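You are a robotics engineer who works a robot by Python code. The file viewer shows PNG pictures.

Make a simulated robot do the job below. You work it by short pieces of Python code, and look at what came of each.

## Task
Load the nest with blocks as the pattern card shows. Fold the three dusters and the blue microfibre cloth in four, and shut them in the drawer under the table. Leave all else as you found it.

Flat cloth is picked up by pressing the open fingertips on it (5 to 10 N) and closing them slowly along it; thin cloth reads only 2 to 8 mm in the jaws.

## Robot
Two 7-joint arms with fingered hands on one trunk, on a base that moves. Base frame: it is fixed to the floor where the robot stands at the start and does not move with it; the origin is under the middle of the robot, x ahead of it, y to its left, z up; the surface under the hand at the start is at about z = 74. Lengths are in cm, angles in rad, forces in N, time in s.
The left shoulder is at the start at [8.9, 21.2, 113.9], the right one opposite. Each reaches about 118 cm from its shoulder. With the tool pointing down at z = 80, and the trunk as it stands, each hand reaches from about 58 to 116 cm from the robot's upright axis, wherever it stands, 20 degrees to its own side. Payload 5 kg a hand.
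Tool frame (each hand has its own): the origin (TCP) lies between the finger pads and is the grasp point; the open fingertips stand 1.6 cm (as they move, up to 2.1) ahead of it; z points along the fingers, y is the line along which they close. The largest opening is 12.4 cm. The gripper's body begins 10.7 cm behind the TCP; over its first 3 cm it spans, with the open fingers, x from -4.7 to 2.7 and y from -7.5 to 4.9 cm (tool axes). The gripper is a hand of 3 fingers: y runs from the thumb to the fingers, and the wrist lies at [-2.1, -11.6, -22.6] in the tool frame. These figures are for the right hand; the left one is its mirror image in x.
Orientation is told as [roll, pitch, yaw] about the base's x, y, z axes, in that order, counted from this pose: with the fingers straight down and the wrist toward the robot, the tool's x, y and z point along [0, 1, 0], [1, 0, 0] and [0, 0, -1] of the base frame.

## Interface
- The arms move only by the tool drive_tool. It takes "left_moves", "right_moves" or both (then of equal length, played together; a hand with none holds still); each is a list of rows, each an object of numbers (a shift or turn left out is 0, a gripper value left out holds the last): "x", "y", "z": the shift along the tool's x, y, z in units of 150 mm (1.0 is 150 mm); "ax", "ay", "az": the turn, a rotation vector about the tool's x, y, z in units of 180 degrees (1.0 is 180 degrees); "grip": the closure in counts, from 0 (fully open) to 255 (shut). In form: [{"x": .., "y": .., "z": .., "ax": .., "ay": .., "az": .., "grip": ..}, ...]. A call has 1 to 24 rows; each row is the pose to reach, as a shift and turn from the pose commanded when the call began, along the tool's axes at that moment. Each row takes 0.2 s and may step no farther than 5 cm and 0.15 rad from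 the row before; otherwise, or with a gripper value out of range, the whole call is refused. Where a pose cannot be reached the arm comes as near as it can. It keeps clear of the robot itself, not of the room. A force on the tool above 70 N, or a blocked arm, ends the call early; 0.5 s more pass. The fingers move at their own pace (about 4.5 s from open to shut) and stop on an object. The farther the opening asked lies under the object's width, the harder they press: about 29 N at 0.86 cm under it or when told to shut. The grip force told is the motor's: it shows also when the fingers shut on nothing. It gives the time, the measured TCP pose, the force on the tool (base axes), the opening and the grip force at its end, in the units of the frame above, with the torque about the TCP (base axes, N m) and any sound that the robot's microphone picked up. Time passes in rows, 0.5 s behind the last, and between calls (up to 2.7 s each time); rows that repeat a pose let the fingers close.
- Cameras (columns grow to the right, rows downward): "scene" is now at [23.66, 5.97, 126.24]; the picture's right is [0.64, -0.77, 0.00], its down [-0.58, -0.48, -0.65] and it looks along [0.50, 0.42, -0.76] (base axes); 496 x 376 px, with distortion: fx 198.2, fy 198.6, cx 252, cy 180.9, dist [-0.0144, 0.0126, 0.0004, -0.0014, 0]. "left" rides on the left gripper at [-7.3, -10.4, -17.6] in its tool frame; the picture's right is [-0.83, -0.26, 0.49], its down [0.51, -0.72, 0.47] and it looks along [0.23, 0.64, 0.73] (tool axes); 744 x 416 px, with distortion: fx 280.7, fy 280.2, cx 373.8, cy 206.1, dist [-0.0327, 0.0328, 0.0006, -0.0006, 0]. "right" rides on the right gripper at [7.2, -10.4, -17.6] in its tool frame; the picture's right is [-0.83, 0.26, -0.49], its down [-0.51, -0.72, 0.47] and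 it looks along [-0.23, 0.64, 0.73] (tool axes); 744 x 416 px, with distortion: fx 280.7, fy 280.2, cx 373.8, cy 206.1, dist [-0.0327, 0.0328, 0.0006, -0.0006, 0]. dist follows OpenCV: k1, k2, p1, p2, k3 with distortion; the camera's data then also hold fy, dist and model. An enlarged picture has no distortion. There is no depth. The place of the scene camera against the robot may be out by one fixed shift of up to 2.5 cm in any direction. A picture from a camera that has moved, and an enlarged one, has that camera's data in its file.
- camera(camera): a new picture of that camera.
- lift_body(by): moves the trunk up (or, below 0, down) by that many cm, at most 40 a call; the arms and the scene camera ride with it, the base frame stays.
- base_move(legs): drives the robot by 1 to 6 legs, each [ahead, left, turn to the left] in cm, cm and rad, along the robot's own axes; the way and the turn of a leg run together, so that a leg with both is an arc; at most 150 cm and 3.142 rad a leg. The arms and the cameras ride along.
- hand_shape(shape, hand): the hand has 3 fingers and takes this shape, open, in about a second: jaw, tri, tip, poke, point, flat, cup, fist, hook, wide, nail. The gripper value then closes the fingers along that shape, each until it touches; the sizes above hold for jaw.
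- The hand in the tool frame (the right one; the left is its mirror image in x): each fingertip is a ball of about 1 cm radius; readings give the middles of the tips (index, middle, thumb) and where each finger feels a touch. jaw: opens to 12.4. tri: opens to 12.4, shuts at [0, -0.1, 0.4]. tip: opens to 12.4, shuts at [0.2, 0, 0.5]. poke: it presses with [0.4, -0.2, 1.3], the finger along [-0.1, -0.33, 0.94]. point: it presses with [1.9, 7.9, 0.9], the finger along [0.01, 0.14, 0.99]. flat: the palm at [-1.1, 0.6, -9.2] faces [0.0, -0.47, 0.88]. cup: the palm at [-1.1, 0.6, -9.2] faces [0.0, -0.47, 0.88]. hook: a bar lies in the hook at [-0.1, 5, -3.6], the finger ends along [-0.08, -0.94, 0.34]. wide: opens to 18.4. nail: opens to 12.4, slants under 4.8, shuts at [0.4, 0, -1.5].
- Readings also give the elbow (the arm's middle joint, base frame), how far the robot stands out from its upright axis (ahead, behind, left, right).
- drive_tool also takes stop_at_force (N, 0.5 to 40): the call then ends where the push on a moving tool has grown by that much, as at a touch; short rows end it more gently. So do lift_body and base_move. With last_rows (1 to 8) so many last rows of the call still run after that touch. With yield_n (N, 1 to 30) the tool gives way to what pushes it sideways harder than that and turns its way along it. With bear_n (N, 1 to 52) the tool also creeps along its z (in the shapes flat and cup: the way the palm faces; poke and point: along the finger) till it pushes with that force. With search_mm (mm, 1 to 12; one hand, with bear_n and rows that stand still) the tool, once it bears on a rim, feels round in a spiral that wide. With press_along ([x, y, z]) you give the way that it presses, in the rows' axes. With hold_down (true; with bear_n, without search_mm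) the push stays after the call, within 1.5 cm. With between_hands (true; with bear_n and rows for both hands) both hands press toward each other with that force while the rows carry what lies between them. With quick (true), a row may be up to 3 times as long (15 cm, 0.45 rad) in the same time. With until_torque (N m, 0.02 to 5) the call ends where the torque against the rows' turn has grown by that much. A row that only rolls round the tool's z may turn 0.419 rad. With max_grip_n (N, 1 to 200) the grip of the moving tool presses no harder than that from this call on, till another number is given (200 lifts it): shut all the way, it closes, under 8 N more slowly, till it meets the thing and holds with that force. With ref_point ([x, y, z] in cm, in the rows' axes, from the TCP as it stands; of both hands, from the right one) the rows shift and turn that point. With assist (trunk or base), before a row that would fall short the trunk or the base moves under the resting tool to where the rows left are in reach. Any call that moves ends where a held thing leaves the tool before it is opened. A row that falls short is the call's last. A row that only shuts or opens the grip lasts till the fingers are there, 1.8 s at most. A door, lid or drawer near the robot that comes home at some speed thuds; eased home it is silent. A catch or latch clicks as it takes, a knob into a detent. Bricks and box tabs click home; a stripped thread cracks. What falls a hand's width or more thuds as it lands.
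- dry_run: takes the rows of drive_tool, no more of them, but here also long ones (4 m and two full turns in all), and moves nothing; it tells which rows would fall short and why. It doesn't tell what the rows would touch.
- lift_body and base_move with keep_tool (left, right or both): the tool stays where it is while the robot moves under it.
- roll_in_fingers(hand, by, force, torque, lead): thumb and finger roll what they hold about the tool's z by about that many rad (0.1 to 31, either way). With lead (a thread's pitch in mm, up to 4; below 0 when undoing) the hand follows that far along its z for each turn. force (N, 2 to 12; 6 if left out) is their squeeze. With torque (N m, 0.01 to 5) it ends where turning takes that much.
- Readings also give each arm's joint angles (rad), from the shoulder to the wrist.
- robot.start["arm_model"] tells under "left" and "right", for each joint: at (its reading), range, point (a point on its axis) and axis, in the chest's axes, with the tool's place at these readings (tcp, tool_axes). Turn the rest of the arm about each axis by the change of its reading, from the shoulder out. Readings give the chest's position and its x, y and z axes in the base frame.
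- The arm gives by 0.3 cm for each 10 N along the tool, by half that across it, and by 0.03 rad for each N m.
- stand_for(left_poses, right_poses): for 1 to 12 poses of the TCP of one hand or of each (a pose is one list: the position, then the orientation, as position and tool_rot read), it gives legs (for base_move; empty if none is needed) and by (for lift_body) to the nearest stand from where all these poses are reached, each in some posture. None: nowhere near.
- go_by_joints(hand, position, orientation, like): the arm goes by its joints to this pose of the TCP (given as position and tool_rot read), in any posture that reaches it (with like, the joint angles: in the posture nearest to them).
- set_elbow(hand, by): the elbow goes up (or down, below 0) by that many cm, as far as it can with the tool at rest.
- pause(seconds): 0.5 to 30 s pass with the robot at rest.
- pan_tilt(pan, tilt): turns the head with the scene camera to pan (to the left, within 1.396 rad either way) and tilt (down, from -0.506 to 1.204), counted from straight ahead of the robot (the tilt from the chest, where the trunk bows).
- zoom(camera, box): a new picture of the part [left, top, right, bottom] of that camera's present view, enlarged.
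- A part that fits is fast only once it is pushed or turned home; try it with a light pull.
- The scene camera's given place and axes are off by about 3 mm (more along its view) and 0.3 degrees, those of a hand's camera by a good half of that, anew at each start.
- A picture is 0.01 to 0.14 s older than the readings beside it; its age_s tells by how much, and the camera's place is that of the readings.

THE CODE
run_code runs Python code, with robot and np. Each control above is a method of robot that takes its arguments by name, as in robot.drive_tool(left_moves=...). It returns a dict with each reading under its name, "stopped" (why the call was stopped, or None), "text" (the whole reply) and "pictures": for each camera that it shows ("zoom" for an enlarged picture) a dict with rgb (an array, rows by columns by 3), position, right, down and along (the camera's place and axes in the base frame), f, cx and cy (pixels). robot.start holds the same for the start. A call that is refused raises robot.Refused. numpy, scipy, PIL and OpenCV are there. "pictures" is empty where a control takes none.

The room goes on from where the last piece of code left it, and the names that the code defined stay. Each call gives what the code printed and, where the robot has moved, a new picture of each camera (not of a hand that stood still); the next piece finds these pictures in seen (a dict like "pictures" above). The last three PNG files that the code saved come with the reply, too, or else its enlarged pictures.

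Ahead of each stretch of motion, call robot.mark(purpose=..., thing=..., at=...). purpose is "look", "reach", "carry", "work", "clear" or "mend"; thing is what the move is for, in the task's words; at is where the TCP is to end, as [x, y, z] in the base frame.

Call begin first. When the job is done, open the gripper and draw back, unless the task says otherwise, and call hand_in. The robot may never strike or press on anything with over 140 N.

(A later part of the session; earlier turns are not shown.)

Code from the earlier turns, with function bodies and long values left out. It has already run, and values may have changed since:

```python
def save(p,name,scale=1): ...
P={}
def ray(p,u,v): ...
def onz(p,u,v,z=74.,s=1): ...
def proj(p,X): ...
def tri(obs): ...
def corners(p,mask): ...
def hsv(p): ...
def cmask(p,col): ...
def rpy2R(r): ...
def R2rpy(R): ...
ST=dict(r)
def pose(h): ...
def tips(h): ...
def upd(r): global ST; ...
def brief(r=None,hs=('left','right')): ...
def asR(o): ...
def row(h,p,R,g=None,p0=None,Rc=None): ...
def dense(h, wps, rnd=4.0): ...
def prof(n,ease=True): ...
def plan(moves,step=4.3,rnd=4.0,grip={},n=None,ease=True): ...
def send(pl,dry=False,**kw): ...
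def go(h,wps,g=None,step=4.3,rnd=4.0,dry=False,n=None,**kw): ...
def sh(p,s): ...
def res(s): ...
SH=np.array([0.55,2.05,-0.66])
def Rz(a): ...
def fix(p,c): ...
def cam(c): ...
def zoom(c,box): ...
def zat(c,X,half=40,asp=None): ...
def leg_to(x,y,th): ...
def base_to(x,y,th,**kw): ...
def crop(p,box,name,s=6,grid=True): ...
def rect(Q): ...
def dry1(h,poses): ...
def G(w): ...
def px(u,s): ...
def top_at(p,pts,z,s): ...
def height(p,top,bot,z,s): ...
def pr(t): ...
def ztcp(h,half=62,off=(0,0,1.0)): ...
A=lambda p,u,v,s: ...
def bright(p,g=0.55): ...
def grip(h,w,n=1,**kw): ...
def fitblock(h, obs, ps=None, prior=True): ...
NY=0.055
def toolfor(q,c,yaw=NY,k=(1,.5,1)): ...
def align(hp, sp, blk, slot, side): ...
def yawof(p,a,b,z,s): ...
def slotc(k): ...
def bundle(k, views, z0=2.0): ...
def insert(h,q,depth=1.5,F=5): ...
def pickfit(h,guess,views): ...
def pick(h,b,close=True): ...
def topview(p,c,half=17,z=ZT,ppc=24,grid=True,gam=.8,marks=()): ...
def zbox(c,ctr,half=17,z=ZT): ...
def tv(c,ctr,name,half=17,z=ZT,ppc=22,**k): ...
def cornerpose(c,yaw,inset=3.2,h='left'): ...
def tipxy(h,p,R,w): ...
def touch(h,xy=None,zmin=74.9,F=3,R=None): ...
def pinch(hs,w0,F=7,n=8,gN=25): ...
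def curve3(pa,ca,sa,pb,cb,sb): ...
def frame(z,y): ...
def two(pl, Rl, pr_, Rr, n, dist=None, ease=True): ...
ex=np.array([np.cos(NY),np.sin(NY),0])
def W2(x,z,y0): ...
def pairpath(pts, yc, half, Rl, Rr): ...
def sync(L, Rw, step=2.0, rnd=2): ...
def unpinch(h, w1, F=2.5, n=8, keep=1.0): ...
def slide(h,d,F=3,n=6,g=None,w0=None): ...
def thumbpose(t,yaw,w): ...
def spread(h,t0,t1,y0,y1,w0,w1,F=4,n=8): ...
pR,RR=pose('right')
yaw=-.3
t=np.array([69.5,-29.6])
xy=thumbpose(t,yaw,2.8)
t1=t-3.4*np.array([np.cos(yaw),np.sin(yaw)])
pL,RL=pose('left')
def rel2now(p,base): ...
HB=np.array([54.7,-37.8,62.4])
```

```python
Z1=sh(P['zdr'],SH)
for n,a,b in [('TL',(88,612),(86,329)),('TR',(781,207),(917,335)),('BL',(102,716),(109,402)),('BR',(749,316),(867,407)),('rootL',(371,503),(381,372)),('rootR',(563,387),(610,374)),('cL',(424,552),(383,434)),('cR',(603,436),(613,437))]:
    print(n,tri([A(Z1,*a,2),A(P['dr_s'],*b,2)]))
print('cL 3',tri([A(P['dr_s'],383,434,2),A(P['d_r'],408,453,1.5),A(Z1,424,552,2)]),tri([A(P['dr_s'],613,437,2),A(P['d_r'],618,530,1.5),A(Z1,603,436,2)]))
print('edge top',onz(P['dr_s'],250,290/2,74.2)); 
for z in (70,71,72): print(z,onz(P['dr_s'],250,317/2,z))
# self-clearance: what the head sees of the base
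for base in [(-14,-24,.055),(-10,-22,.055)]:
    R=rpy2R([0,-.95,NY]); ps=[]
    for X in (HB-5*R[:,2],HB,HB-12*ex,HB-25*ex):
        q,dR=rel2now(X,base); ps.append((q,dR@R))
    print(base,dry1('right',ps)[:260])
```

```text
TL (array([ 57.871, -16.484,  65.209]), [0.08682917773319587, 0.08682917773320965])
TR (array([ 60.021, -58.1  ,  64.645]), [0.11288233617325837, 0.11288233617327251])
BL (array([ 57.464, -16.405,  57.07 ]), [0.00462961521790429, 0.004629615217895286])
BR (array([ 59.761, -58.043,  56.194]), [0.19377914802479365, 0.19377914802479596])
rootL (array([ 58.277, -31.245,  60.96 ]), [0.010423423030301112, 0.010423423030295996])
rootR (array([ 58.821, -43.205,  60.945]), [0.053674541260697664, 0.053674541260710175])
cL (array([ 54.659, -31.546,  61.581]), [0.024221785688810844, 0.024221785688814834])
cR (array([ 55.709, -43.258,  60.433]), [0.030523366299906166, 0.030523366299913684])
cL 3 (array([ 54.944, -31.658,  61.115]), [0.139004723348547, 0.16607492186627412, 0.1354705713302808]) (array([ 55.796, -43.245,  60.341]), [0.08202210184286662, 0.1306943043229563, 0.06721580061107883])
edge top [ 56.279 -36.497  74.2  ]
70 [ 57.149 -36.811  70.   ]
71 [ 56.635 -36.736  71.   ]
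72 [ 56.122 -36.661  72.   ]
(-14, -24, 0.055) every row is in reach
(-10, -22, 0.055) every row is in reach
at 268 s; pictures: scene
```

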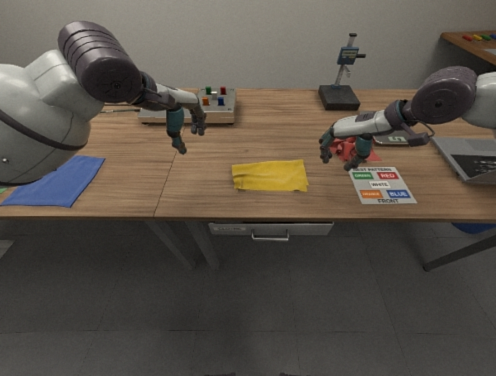

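```python
HB=np.array([55.1,-37.6,61.5])
robot.mark(purpose='reach',thing='drawer handle',at=list(HB))
r=base_to(-12,-24,.055); brief()
RH=rpy2R([0,-.95,NY])
wp=[([47,-40,76],[0,-.45,.45]),(HB-6*RH[:,2],RH)]
d=go('right',wp,dry=True)
if 'every row' in d['text']:
    r=go('right',wp,g=G(4),step=3.8,rnd=3); brief(hs=['right'])
    P['hd_r']=cam('right'); P['hd_r2']=zat('right',HB,150); save(bright(P['hd_r2'],.7),'a.png',1.4)
    P['hd_s']=zat('scene',HB,40); save(bright(P['hd_s'],.7),'b.png',1.6)
```

```text
left p [54.99, -1.91, 89.74] rot [0.0, 0.003, -0.298] F [0.4, -0.2, 0.2] w 6.12 gf 0.0 elb [18.79, 36.11, 96.61]
right p [54.95, -42.9, 83.71] rot [-0.002, 0.003, 0.997] F [0.5, -0.1, -0.4] w 4.1 gf 0.0 elb [21.61, -86.3, 114.61]
t 270.2 base [-12.23, -23.89, 0.058] chest [-4.73, -23.68, 114.68]
every row is in reach
right fingertips at the last pose, as now bent (base frame): [[52.2, -36.8, 67.2], [52.4, -39.2, 67.2], [48.6, -37.9, 62.4]]
right p [50.11, -37.74, 65.07] rot [0.004, -0.948, 0.054] F [0.5, -0.1, 0.0] w 4.1 gf 0.1 elb [18.11, -80.2, 88.71]
  > right joints allow a turn about the tool's z of: [3.316, -4.887]
t 273.3 base [-12.33, -23.78, 0.06] chest [-4.92, -23.51, 114.72]
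at 273 s; pictures: scene, right, left, a.png, b.png
```

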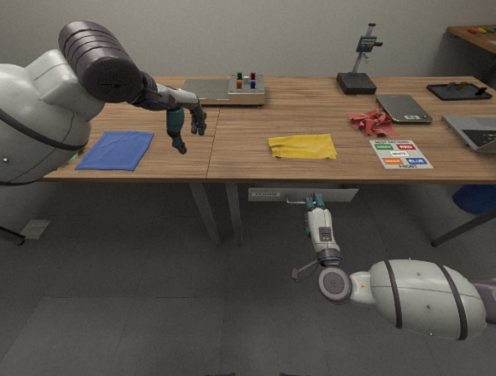

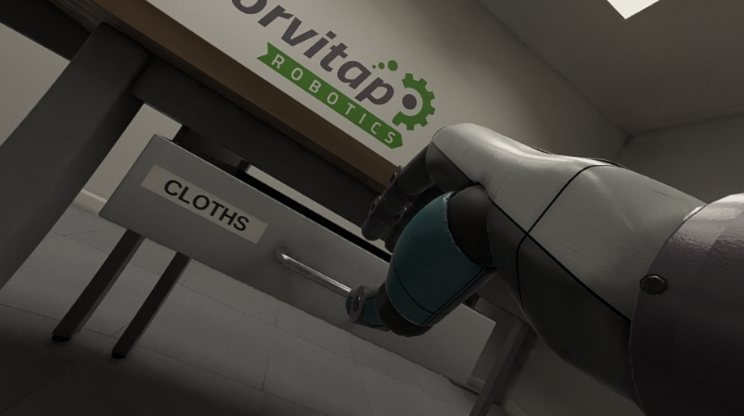

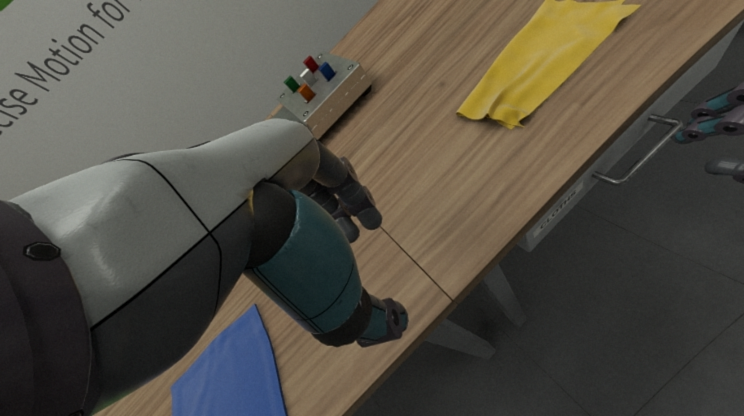

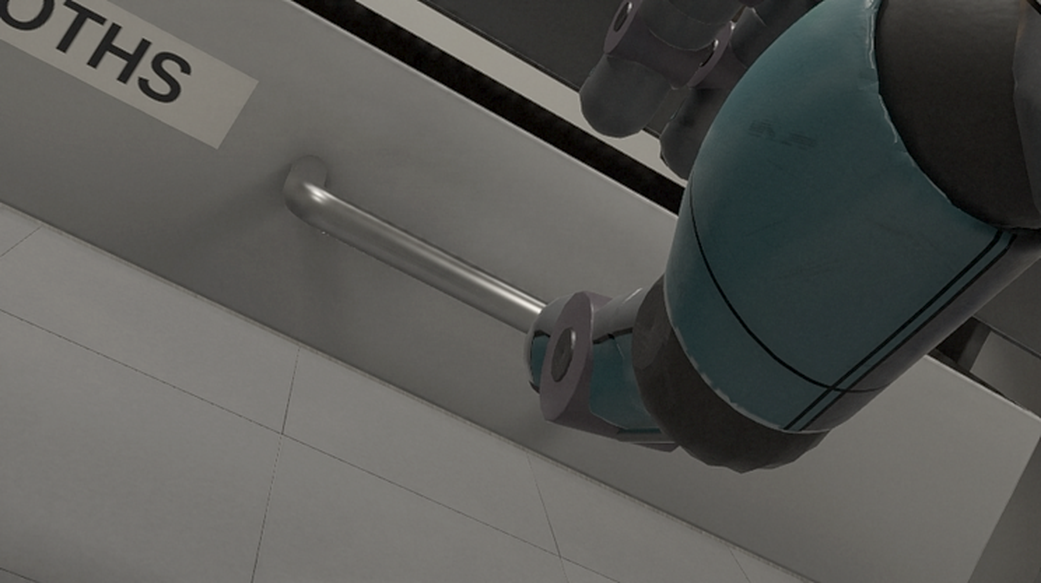

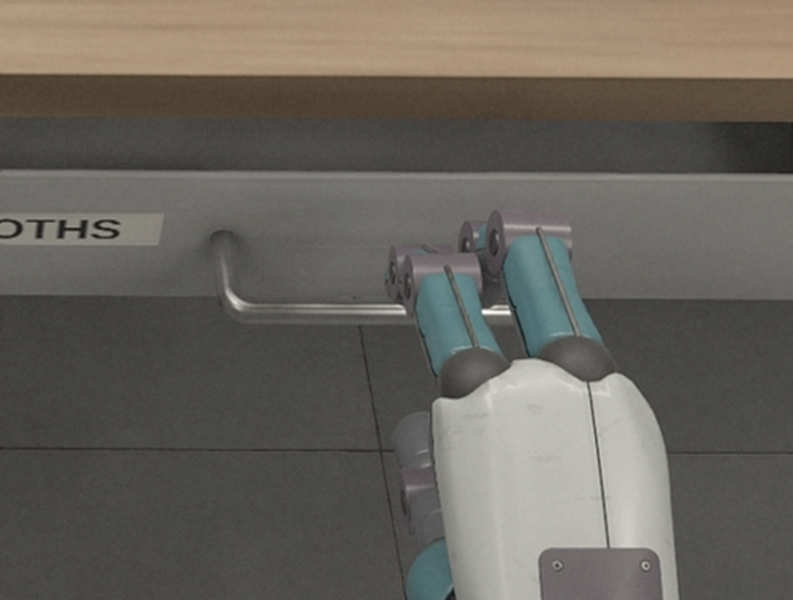

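```python
curve3(P['hd_s'],[(270,313),(330,313),(395,313)],1.6,P['hd_r2'],[(310,200),(430,263),(540,320)],1.4)
print(tri([A(P['hd_s'],222,238,1.6),A(P['hd_r2'],309,172,1.4)]))
print(tips('right'),proj(P['hd_s'],tips('right'))*1.6)
```

```text
(270, 313) [ 54.6  -32.9   61.16] 0.0 [357. 224.]
(330, 313) [ 54.75 -35.21  61.12] 0.0 [436. 266.]
(395, 313) [ 54.91 -37.71  61.09] 0.0 [518. 309.]
(array([ 58.035, -31.194,  61.083]), [0.04444671151656283, 0.04444671151655829])
[[ 52.187 -36.645  67.293]
 [ 52.367 -39.148  67.2  ]
 [ 48.586 -37.761  62.47 ]] [[408.501 282.715]
 [479.019 283.328]
 [422.473 441.893]]
at 273 s; pictures: none, as the robot has not moved
```

```python
HB=np.array([54.9,-37.3,61.1]); RH=rpy2R([0,-1.12,NY]); TH=HB+.45*RH[:,2]
d=go('right',[(TH-3*RH[:,2],RH),(TH,RH),(TH-25*ex,RH)],dry=True,rnd=0)
if 'every row' in d['text']:
    r=go('right',[(TH-3.5*RH[:,2],RH),(TH,RH)],g=G(2.7),step=1.3,rnd=.8,stop_at_force=4); brief(hs=['right'])
    if not r['stopped']:
        r=grip('right',0,2,max_grip_n=30); brief(hs=['right'])
        save(bright(ztcp('right',110),.7),'a.png',1.2)
```

```text
every row is in reach
right fingertips at the last pose, as now bent (base frame): [[32.1, -37.7, 63.4], [32.2, -40.1, 63.4], [29.3, -38.7, 58.0]]
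right p [55.32, -37.37, 60.89] rot [-0.007, -1.126, 0.061] F [0.5, -0.3, -0.1] w 2.81 gf 0.1 elb [19.79, -76.2, 84.92]
  > right joints allow a turn about the tool's z of: [3.491, -4.887]
t 277.1 base [-12.33, -23.78, 0.06] chest [-4.92, -23.52, 114.69]
right p [55.46, -37.52, 60.55] rot [-0.007, -1.124, 0.057] F [3.8, -1.7, -2.8] w 0.0 gf 29.7 elb [19.8, -76.09, 84.8]
  > left_mean force: [0.02, -0.08, 0.46]
  > right_mean force: [1.88, -0.51, -0.41]
  > right_touch: [[1.22, 0.16, -0.58], [-1.25, 0.05, -0.39], [0.22, -0.4, -0.76]]
  > right joints allow a turn about the tool's z of: [3.491, -4.887]
t 279.2 base [-12.33, -23.79, 0.06] chest [-4.86, -23.53, 114.68]
at 279 s; pictures: scene, right, a.png
```

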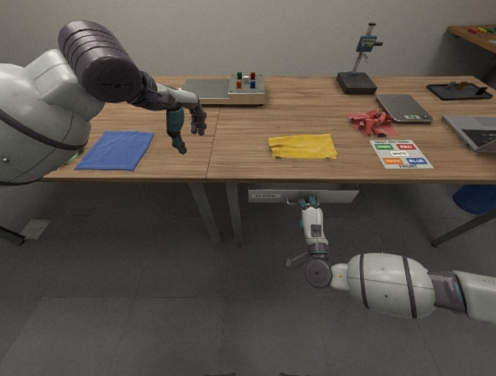

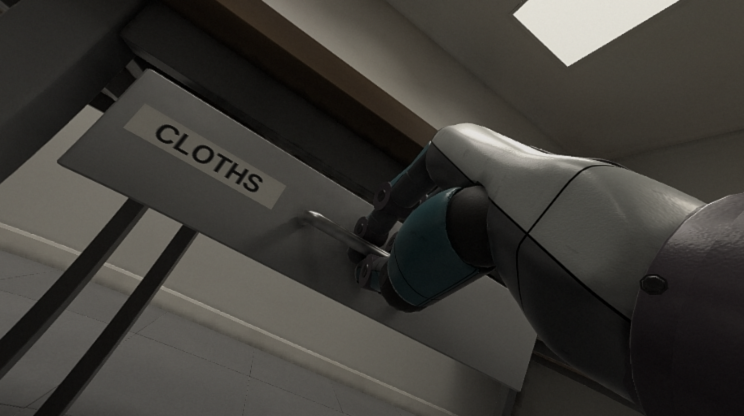

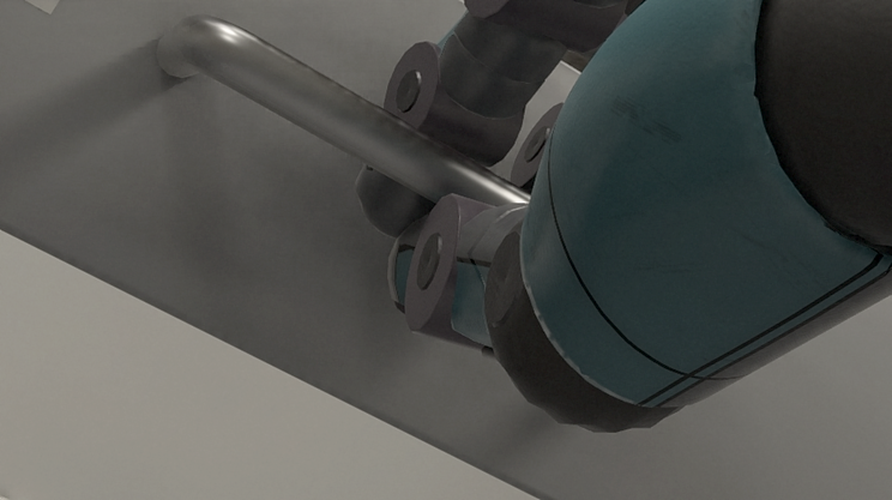

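```python
p,R=pose('right'); P_DR0=p.copy()
robot.mark(purpose='work',thing='drawer, pull open',at=list(p-26*ex))
r=go('right',[(p-26*ex,R)],step=2.0,stop_at_force=22,yield_n=8); brief(hs=['right'])
print('opened',(P_DR0-pose('right')[0])@ex)
P['dr2']=zoom('scene',[225,175,405,310]); save(bright(P['dr2'],.7),'a.png',2)
```

```text
STOPPED: stopped in row 15 (right hand): the force on the tool changed by as much as was asked; the commanded pose now lies on the row's line, as far along as the tool got
right p [31.26, -38.9, 60.41] rot [0.0, -1.127, 0.047] F [8.6, 1.6, -2.5] w 0.0 gf 28.7 elb [7.91, -79.9, 82.79]
  > right_touch: [[1.1, 0.17, -0.53], [-1.33, -0.02, -0.39], [0.17, -0.29, -0.54]]
  > right joints allow a turn about the tool's z of: [2.269, -4.014]
  > stopped in row 15 (right hand): the force on the tool changed by as much as was asked; the commanded pose now lies on the row's line, as far along as the tool got
t 290.2 base [-12.36, -23.78, 0.06] chest [-4.9, -23.5, 114.7]
opened 24.239268465487235
at 290 s; pictures: scene, right, a.png
```

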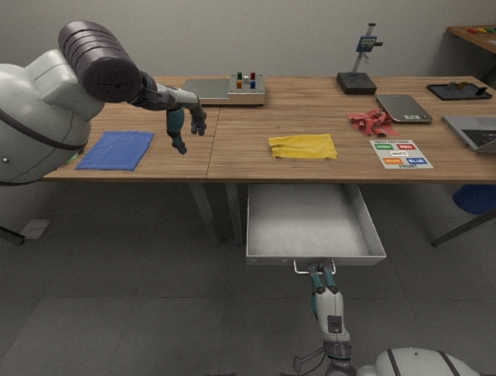

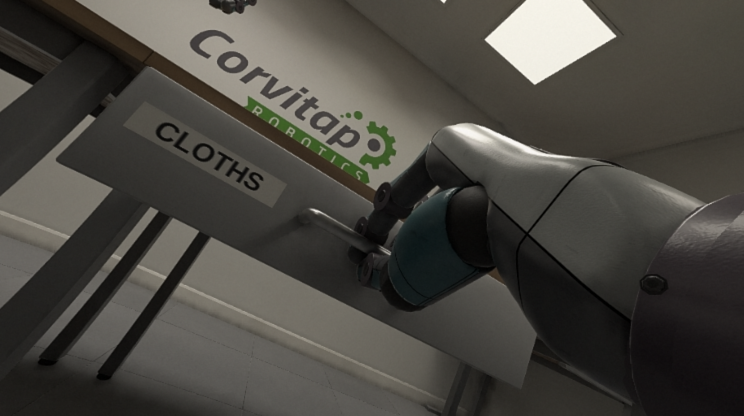

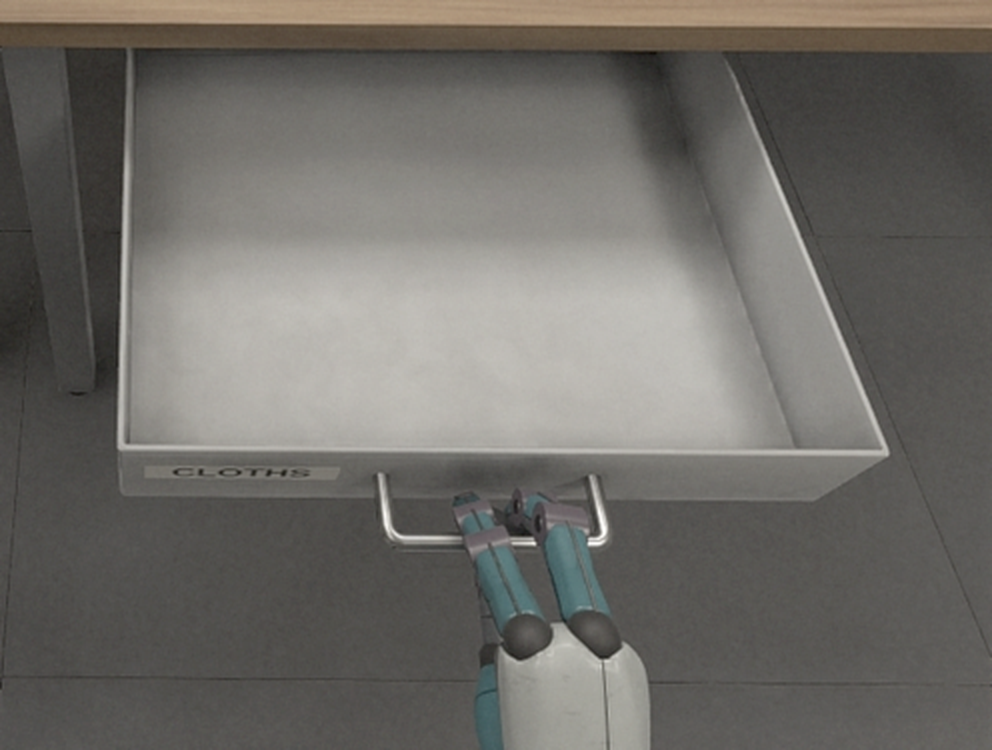

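```python
p,R=pose('right')
robot.mark(purpose='clear',thing='drawer handle',at=list(p-4*R[:,2]))
r=send({'right':[(p+.25*ex,R,G(2.9))]*1}); r=grip('right',2.9,1); print(r['right_width'])
CY=np.array([71.6,-36.0]); RY=rpy2R([0,0,1.675])
wp=[(p-4.2*R[:,2],R),([30,-43,73],[0,-.8,.4]),([50,-42,84],[0,-.2,1.2]),(np.r_[CY,83],RY),(np.r_[CY,79],RY)]
d=go('right',wp,dry=True,rnd=2)
if 'every row' in d['text']:
    robot.mark(purpose='reach',thing='yellow duster, middle of the strip',at=[CY[0],CY[1],76])
    pl=plan({'right':wp},step=4.2,rnd=2)
    pl['right']=[(a,b,G(2.9) if i<4 else G(8)) for i,(a,b,c) in enumerate(pl['right'])]
    r=send(pl); brief(hs=['right'])
    T=tips('right'); T[:,2]=74.5
    P['y14']=tv('scene',(71,-36),'a.png',16,ppc=23,marks=T)
    P['y14r']=tv('right',(71,-36),'b.png',16,ppc=23,marks=T)
```

```text
2.73
right hand would fall short: row 7 (row 7: joint 4 at its end (1 is at the shoulder); short by 2.0 cm and 0.087 rad; another posture of the arm reaches the last pose; with assist the robot looks for a place from which the rows are in reach)
right fingertips at the last pose, as now bent (base frame): [[70.6, -33.9, 78.6], [73.1, -33.5, 78.6], [72.0, -38.6, 78.7]]
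at 292 s; pictures: scene, right
```

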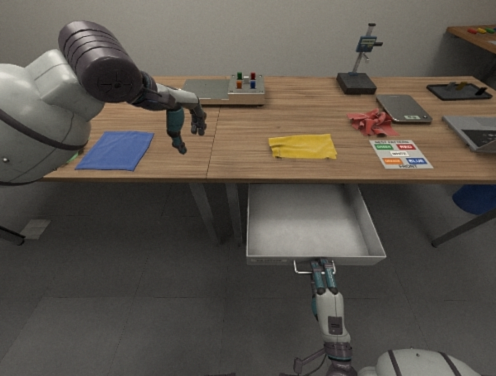

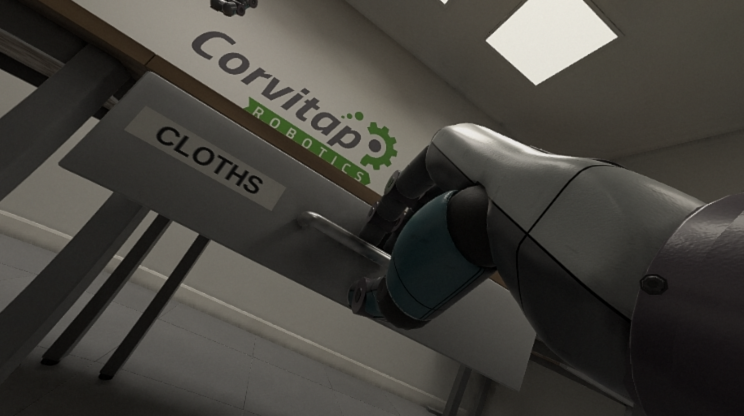

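```python
p,R=pose('right')
wp=[(p-3.6*R[:,2],R),([29.5,-43,70],[0,-.75,.4]),([52,-44,83],[0,-.2,1.2]),(np.r_[CY,83],RY),(np.r_[CY,79],RY)]
wp[1]=([29.5,-45,69.5],[0,-.7,.55])
d=go('right',wp,dry=True,rnd=2)
if 'every row' in d['text']:
    robot.mark(purpose='reach',thing='yellow duster, middle of the strip',at=[CY[0],CY[1],76])
    pl=plan({'right':wp},step=4.2,rnd=2)
    print(np.array([a for a,b,c in pl['right'][:9]]).round(1))
    pl['right']=[(a,b,G(2.9) if i<6 else G(8)) for i,(a,b,c) in enumerate(pl['right'])]
    r=send(pl); brief(hs=['right'])
    T=tips('right'); T[:,2]=74.5
    P['y14']=tv('scene',(71,-36),'a.png',16,ppc=23,marks=T)
    P['y14r']=tv('right',(71,-36),'b.png',16,ppc=23,marks=T)
```

```text
every row is in reach
right fingertips at the last pose, as now bent (base frame): [[70.6, -33.9, 78.6], [73.1, -33.5, 78.6], [72.0, -38.6, 78.7]]
[[ 29.  -39.   61.6]
 [ 28.  -39.7  63.1]
 [ 28.3 -40.9  64.4]
 [ 28.6 -42.   65.8]
 [ 29.  -43.1  67.2]
 [ 29.3 -44.3  68.6]
 [ 30.7 -44.9  70.2]
 [ 34.1 -44.8  72.2]
 [ 37.4 -44.6  74.2]]
right p [71.7, -36.02, 79.06] rot [0.0, 0.0, 1.674] F [0.5, 0.3, -0.1] w 8.15 gf 0.0 elb [37.49, -70.59, 106.19]
  > right joints allow a turn about the tool's z of: [3.84, -1.92]
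t 298.1 base [-12.33, -23.78, 0.06] chest [-4.96, -23.48, 114.74]
at 298 s; pictures: scene, right, a.png, b.png
```

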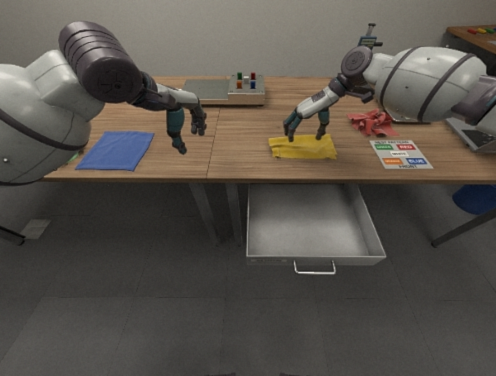

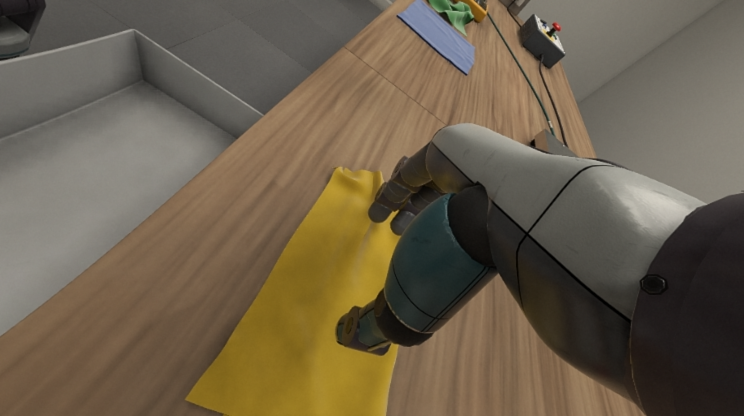

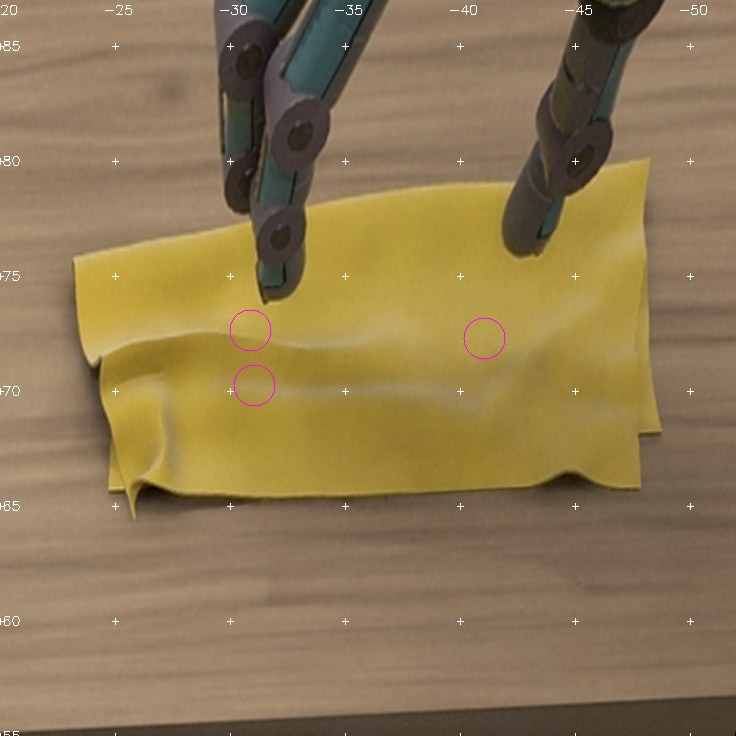

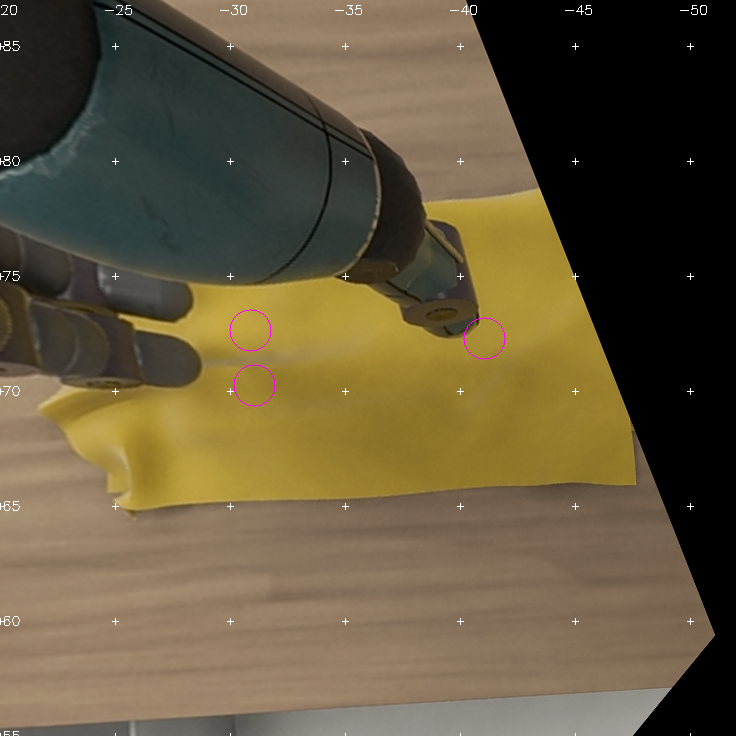

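```python
r=touch('right',[71.6,-36.05],F=3); print(r['right_position'])
robot.mark(purpose='work',thing='yellow duster, second fold',at=[71.6,-36,92])
rows=[dict()]*3+[dict(grip=G(w)) for w in np.linspace(8,1.8,9)[1:]]
r=upd(robot.drive_tool(right_moves=rows,bear_n=6,max_grip_n=15)); brief(hs=['right']); print(r['right_fingertips'])
save(bright(zat('scene',pose('right')[0],45),.75),'a.png',1.7)
save(bright(ztcp('right',150),.75),'b.png',1.2)
```

```text
[71.65, -36.17, 75.8]
right p [71.63, -36.07, 75.59] rot [-0.005, -0.003, 1.674] F [0.8, 0.5, 7.3] w 1.56 gf 3.1 elb [37.49, -70.2, 104.51]
  > left_mean force: [0.14, -0.13, 0.27]
  > right_mean force: [0.32, 0.4, 5.39]
  > right joints allow a turn about the tool's z of: [3.84, -1.92]
t 305.1 base [-12.32, -23.78, 0.06] chest [-5.02, -23.48, 114.65]
[[0.7, 1.28, 0.28], [-1.51, 1.59, 0.24], [0.11, -0.98, 0.15]]
at 305 s; pictures: scene, right, a.png, b.png
```

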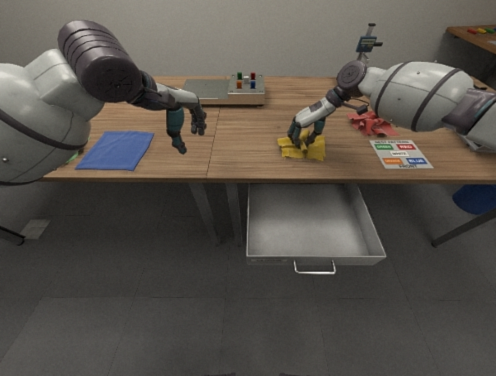

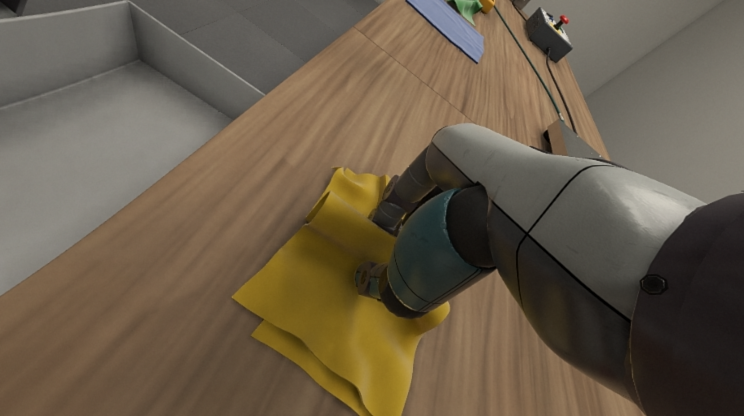

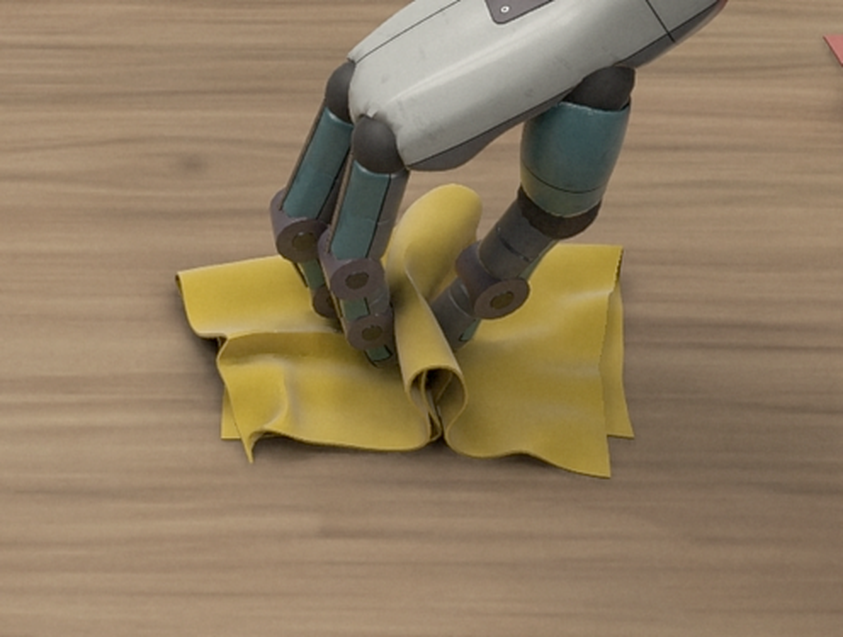

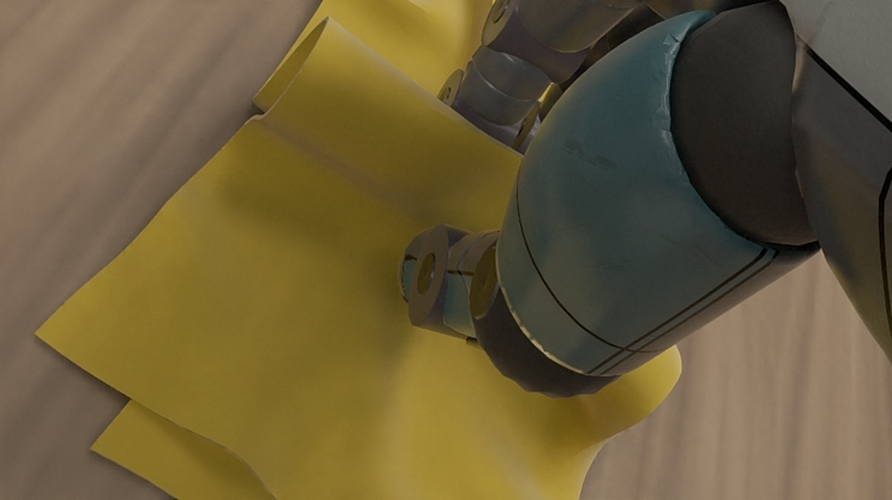

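```python
r=upd(robot.drive_tool(right_moves=[dict(grip=255.)]*2,max_grip_n=10)); print(r['right_width'],r['right_finger_force'])
p,R=pose('right'); RD=rpy2R([0,0,1.57+NY])
robot.mark(purpose='carry',thing='yellow duster, folded, to the drawer',at=[46.3,-45,59.5])
r=go('right',[(p+[0,0,13],None),([60,-47,89],RD),([46.5,-54,84],RD),([46.5,-54,73],RD)],step=2.8,rnd=3); brief(hs=['right'])
P['c_s']=zat('scene',[46.5,-54,67],48); save(bright(P['c_s'],.75),'a.png',1.7)
P['c_r']=ztcp('right',150,(0,0,4)); save(bright(P['c_r'],.75),'b.png',1.2)
```

```text
1.25 10.2
right p [46.54, -54.0, 72.73] rot [0.004, 0.0, 1.628] F [0.1, -0.2, -0.1] w 1.21 gf 8.7 elb [14.5, -89.31, 108.4]
  > right joints allow a turn about the tool's z of: [3.316, -2.443]
t 311.5 base [-12.33, -23.78, 0.06] chest [-4.94, -23.5, 114.57]
at 312 s; pictures: scene, right, a.png, b.png
```

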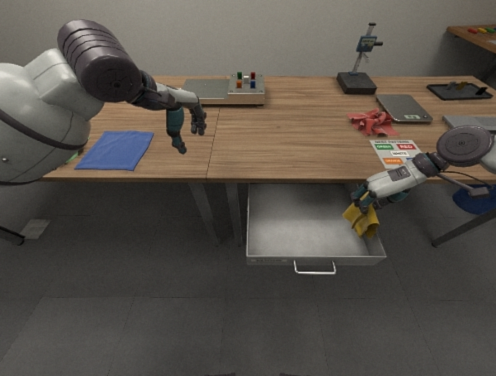

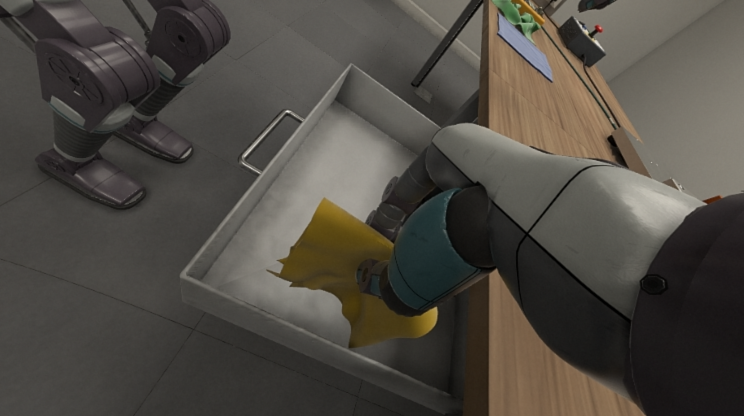

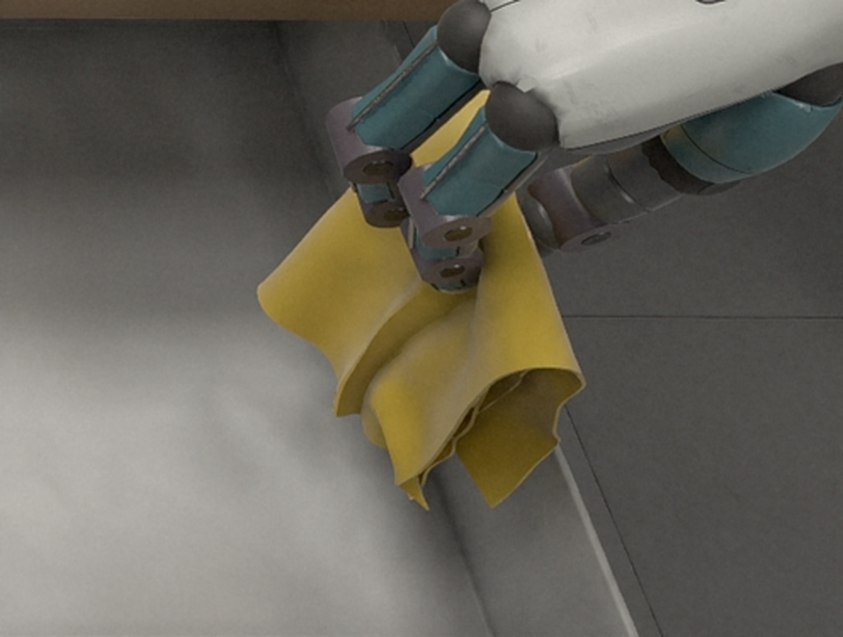

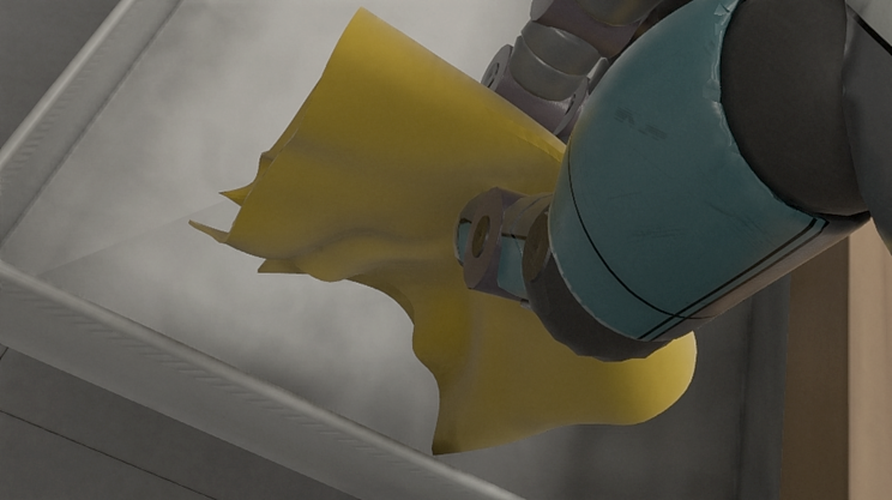

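```python
import inspect
brief()
s=cam('scene'); save(s,'a.png',2)
r=cam('right'); save(r,'b.png',1.5)
```

```text
left p [54.79, -1.74, 89.79] rot [0.0, 0.002, -0.298] F [0.3, -0.2, 0.1] w 6.12 gf 0.0 elb [18.71, 36.11, 96.49]
right p [46.54, -54.0, 72.73] rot [0.004, 0.0, 1.628] F [0.1, -0.2, -0.1] w 1.21 gf 8.7 elb [14.5, -89.31, 108.4]
  > right joints allow a turn about the tool's z of: [3.316, -2.443]
t 311.5 base [-12.33, -23.78, 0.06] chest [-4.94, -23.5, 114.57]
at 312 s; pictures: a.png, b.png
```

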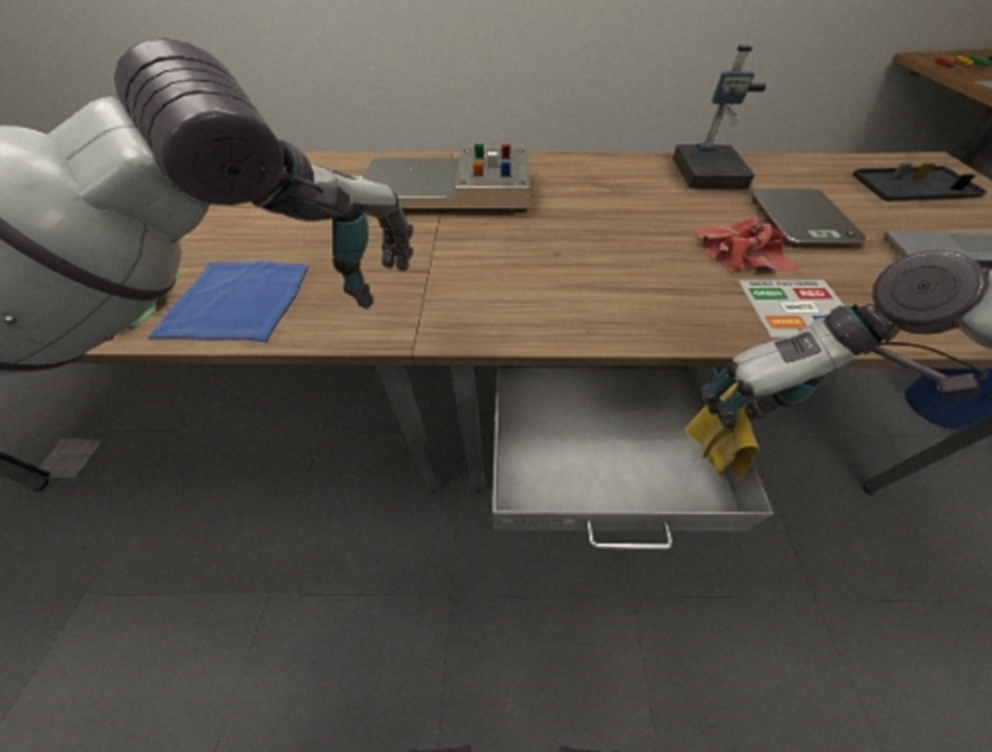

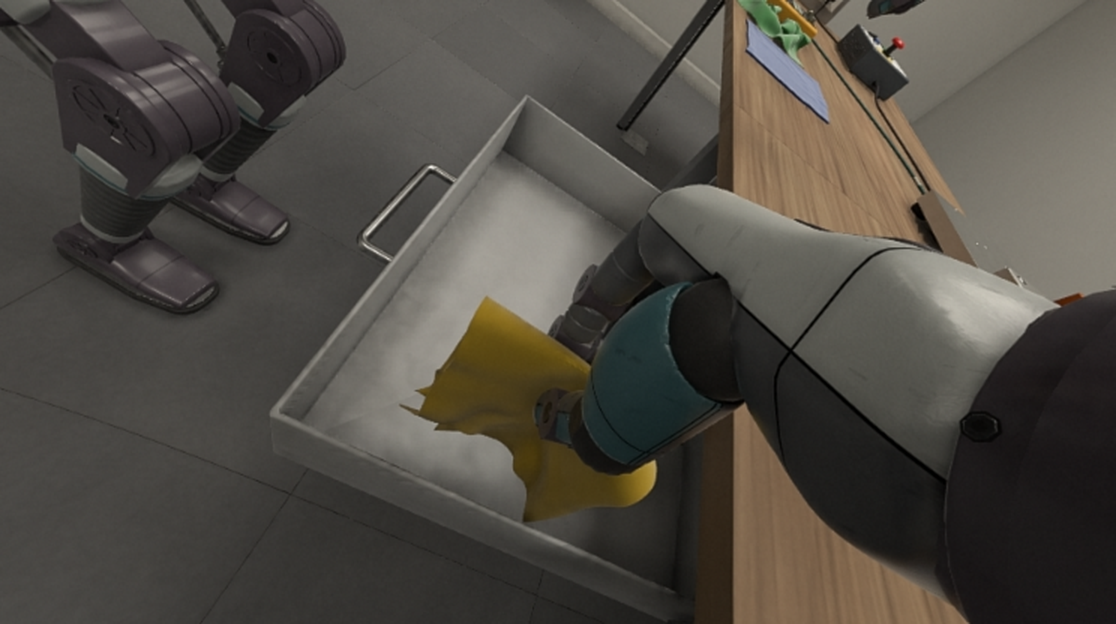

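```python
import time; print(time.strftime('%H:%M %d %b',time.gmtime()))
z=zat('scene',(46.5,-54,66),40); save(z,'a.png',1)
z2=zat('left',(46.5,-54,66),60); save(z2,'b.png',1)
z3=zat('right',(46.5,-54,66),150); save(z3,'c.png',1)
print(dry1('right',[((46.5,-52,68),[0,0.05,1.626]),((46.4,-49,64),[0,0.2,1.626]),((46.3,-45,60),[0,0.4,1.626])]))
print(rpy2R([0,0.4,1.626]))
print(tips('right'))
```

```text
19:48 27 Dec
Traceback (most recent call last):
  File "code101", line 3, in <module>
    z2=zat('left',(46.5,-54,66),60); save(z2,'b.png',1)
  File "code11", line 12, in zat
    return zoom(c,[round(x) for x in b])
  File "code11", line 8, in zoom
    def zoom(c,box): return fix(robot.zoom(camera=c,box=[float(b) for b in box])['pictures']['zoom'],c)
                                ~~~~~~~~~~^^^^^^^^^^^^^^^^^^^^^^^^^^^^^^^^^^^^^^
Refused: 901.0 is not a number from 0 to 744
at 312 s; pictures: a.png
```

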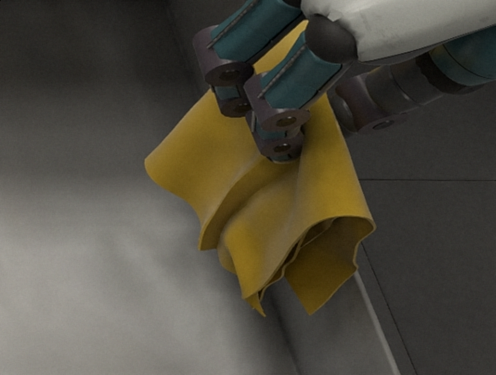

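```python
z3=zat('right',(46.5,-54,66),150); save(z3,'c.png',1)
print(dry1('right',[((46.5,-52,68),[0,0.05,1.626]),((46.4,-49,64),[0,0.2,1.626]),((46.3,-45,60),[0,0.4,1.626])]))
print(rpy2R([0,0.4,1.626]))
print(tips('right'))
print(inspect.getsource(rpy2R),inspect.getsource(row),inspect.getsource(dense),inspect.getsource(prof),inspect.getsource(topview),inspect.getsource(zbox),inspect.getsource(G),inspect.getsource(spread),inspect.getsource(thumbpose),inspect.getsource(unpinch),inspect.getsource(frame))
```

```text
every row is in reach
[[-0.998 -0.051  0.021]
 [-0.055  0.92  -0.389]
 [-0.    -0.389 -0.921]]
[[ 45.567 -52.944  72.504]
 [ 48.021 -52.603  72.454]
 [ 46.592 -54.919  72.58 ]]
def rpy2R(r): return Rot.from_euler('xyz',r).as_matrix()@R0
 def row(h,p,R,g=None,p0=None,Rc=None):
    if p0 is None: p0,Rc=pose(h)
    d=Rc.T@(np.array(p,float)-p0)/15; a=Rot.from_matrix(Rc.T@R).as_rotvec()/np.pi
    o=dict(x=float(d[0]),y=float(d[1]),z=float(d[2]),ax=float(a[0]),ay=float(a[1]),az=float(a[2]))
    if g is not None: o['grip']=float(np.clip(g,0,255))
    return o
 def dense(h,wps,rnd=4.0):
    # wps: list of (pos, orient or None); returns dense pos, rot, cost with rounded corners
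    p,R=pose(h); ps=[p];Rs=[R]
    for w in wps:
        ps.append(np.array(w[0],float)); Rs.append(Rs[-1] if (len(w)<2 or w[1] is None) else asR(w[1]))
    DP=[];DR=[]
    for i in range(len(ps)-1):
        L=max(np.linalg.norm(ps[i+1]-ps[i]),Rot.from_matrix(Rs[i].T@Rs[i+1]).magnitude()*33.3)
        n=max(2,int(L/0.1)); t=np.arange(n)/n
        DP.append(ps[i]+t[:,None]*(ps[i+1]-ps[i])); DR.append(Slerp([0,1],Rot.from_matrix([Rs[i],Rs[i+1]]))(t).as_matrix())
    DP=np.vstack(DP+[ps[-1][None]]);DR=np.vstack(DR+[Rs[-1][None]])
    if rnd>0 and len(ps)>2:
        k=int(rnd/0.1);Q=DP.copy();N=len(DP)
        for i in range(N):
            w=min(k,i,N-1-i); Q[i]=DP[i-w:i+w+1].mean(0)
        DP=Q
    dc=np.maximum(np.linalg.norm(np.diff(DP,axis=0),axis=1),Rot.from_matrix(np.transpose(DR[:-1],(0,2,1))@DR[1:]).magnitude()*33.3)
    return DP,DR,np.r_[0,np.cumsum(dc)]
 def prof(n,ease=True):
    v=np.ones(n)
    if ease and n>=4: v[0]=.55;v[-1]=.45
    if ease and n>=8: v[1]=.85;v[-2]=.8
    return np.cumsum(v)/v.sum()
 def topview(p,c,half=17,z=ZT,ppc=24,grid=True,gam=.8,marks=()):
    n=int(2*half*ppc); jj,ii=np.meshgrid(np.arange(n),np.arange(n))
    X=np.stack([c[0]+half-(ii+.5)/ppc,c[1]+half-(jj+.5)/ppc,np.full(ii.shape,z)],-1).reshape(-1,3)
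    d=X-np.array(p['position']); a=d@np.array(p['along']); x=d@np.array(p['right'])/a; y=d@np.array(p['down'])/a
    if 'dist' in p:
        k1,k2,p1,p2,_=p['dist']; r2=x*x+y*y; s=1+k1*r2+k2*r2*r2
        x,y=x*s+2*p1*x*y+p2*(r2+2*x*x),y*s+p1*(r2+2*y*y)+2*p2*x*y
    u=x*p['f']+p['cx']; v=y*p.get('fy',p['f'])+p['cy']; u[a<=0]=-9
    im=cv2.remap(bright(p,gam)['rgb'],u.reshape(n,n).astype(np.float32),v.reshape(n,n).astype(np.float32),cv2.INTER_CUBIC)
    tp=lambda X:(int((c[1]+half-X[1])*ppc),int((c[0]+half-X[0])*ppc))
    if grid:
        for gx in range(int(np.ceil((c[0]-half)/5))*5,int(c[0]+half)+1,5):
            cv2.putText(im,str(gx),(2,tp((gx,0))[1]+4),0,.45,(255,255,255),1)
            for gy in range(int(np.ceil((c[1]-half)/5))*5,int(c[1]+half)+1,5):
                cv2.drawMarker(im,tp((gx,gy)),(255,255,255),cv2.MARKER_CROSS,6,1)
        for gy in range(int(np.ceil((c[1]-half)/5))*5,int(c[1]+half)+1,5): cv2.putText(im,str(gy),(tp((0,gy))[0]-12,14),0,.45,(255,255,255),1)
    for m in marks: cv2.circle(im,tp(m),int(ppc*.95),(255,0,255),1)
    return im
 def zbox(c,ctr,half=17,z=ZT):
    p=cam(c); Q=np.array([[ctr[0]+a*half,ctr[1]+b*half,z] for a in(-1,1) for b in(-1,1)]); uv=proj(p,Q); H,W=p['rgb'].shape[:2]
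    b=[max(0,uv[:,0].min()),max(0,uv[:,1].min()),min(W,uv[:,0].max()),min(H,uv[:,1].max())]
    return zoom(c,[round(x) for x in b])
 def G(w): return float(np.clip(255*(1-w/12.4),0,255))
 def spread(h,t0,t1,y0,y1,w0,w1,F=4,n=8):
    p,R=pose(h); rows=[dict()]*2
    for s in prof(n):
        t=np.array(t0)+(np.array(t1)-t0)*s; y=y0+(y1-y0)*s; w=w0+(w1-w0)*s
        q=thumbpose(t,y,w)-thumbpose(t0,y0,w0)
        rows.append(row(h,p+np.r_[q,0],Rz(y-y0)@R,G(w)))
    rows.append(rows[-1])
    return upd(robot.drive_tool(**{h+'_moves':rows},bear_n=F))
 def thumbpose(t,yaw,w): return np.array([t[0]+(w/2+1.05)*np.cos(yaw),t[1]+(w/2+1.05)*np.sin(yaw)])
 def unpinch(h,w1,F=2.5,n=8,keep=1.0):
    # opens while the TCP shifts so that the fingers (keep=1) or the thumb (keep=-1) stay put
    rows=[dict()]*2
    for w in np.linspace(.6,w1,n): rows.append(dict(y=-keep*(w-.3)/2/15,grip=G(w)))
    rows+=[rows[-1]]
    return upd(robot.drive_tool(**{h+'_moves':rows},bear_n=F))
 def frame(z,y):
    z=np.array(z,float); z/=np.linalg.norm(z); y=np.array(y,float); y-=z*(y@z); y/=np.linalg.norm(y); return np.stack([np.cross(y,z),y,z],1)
at 312 s; pictures: scene, c.png
```

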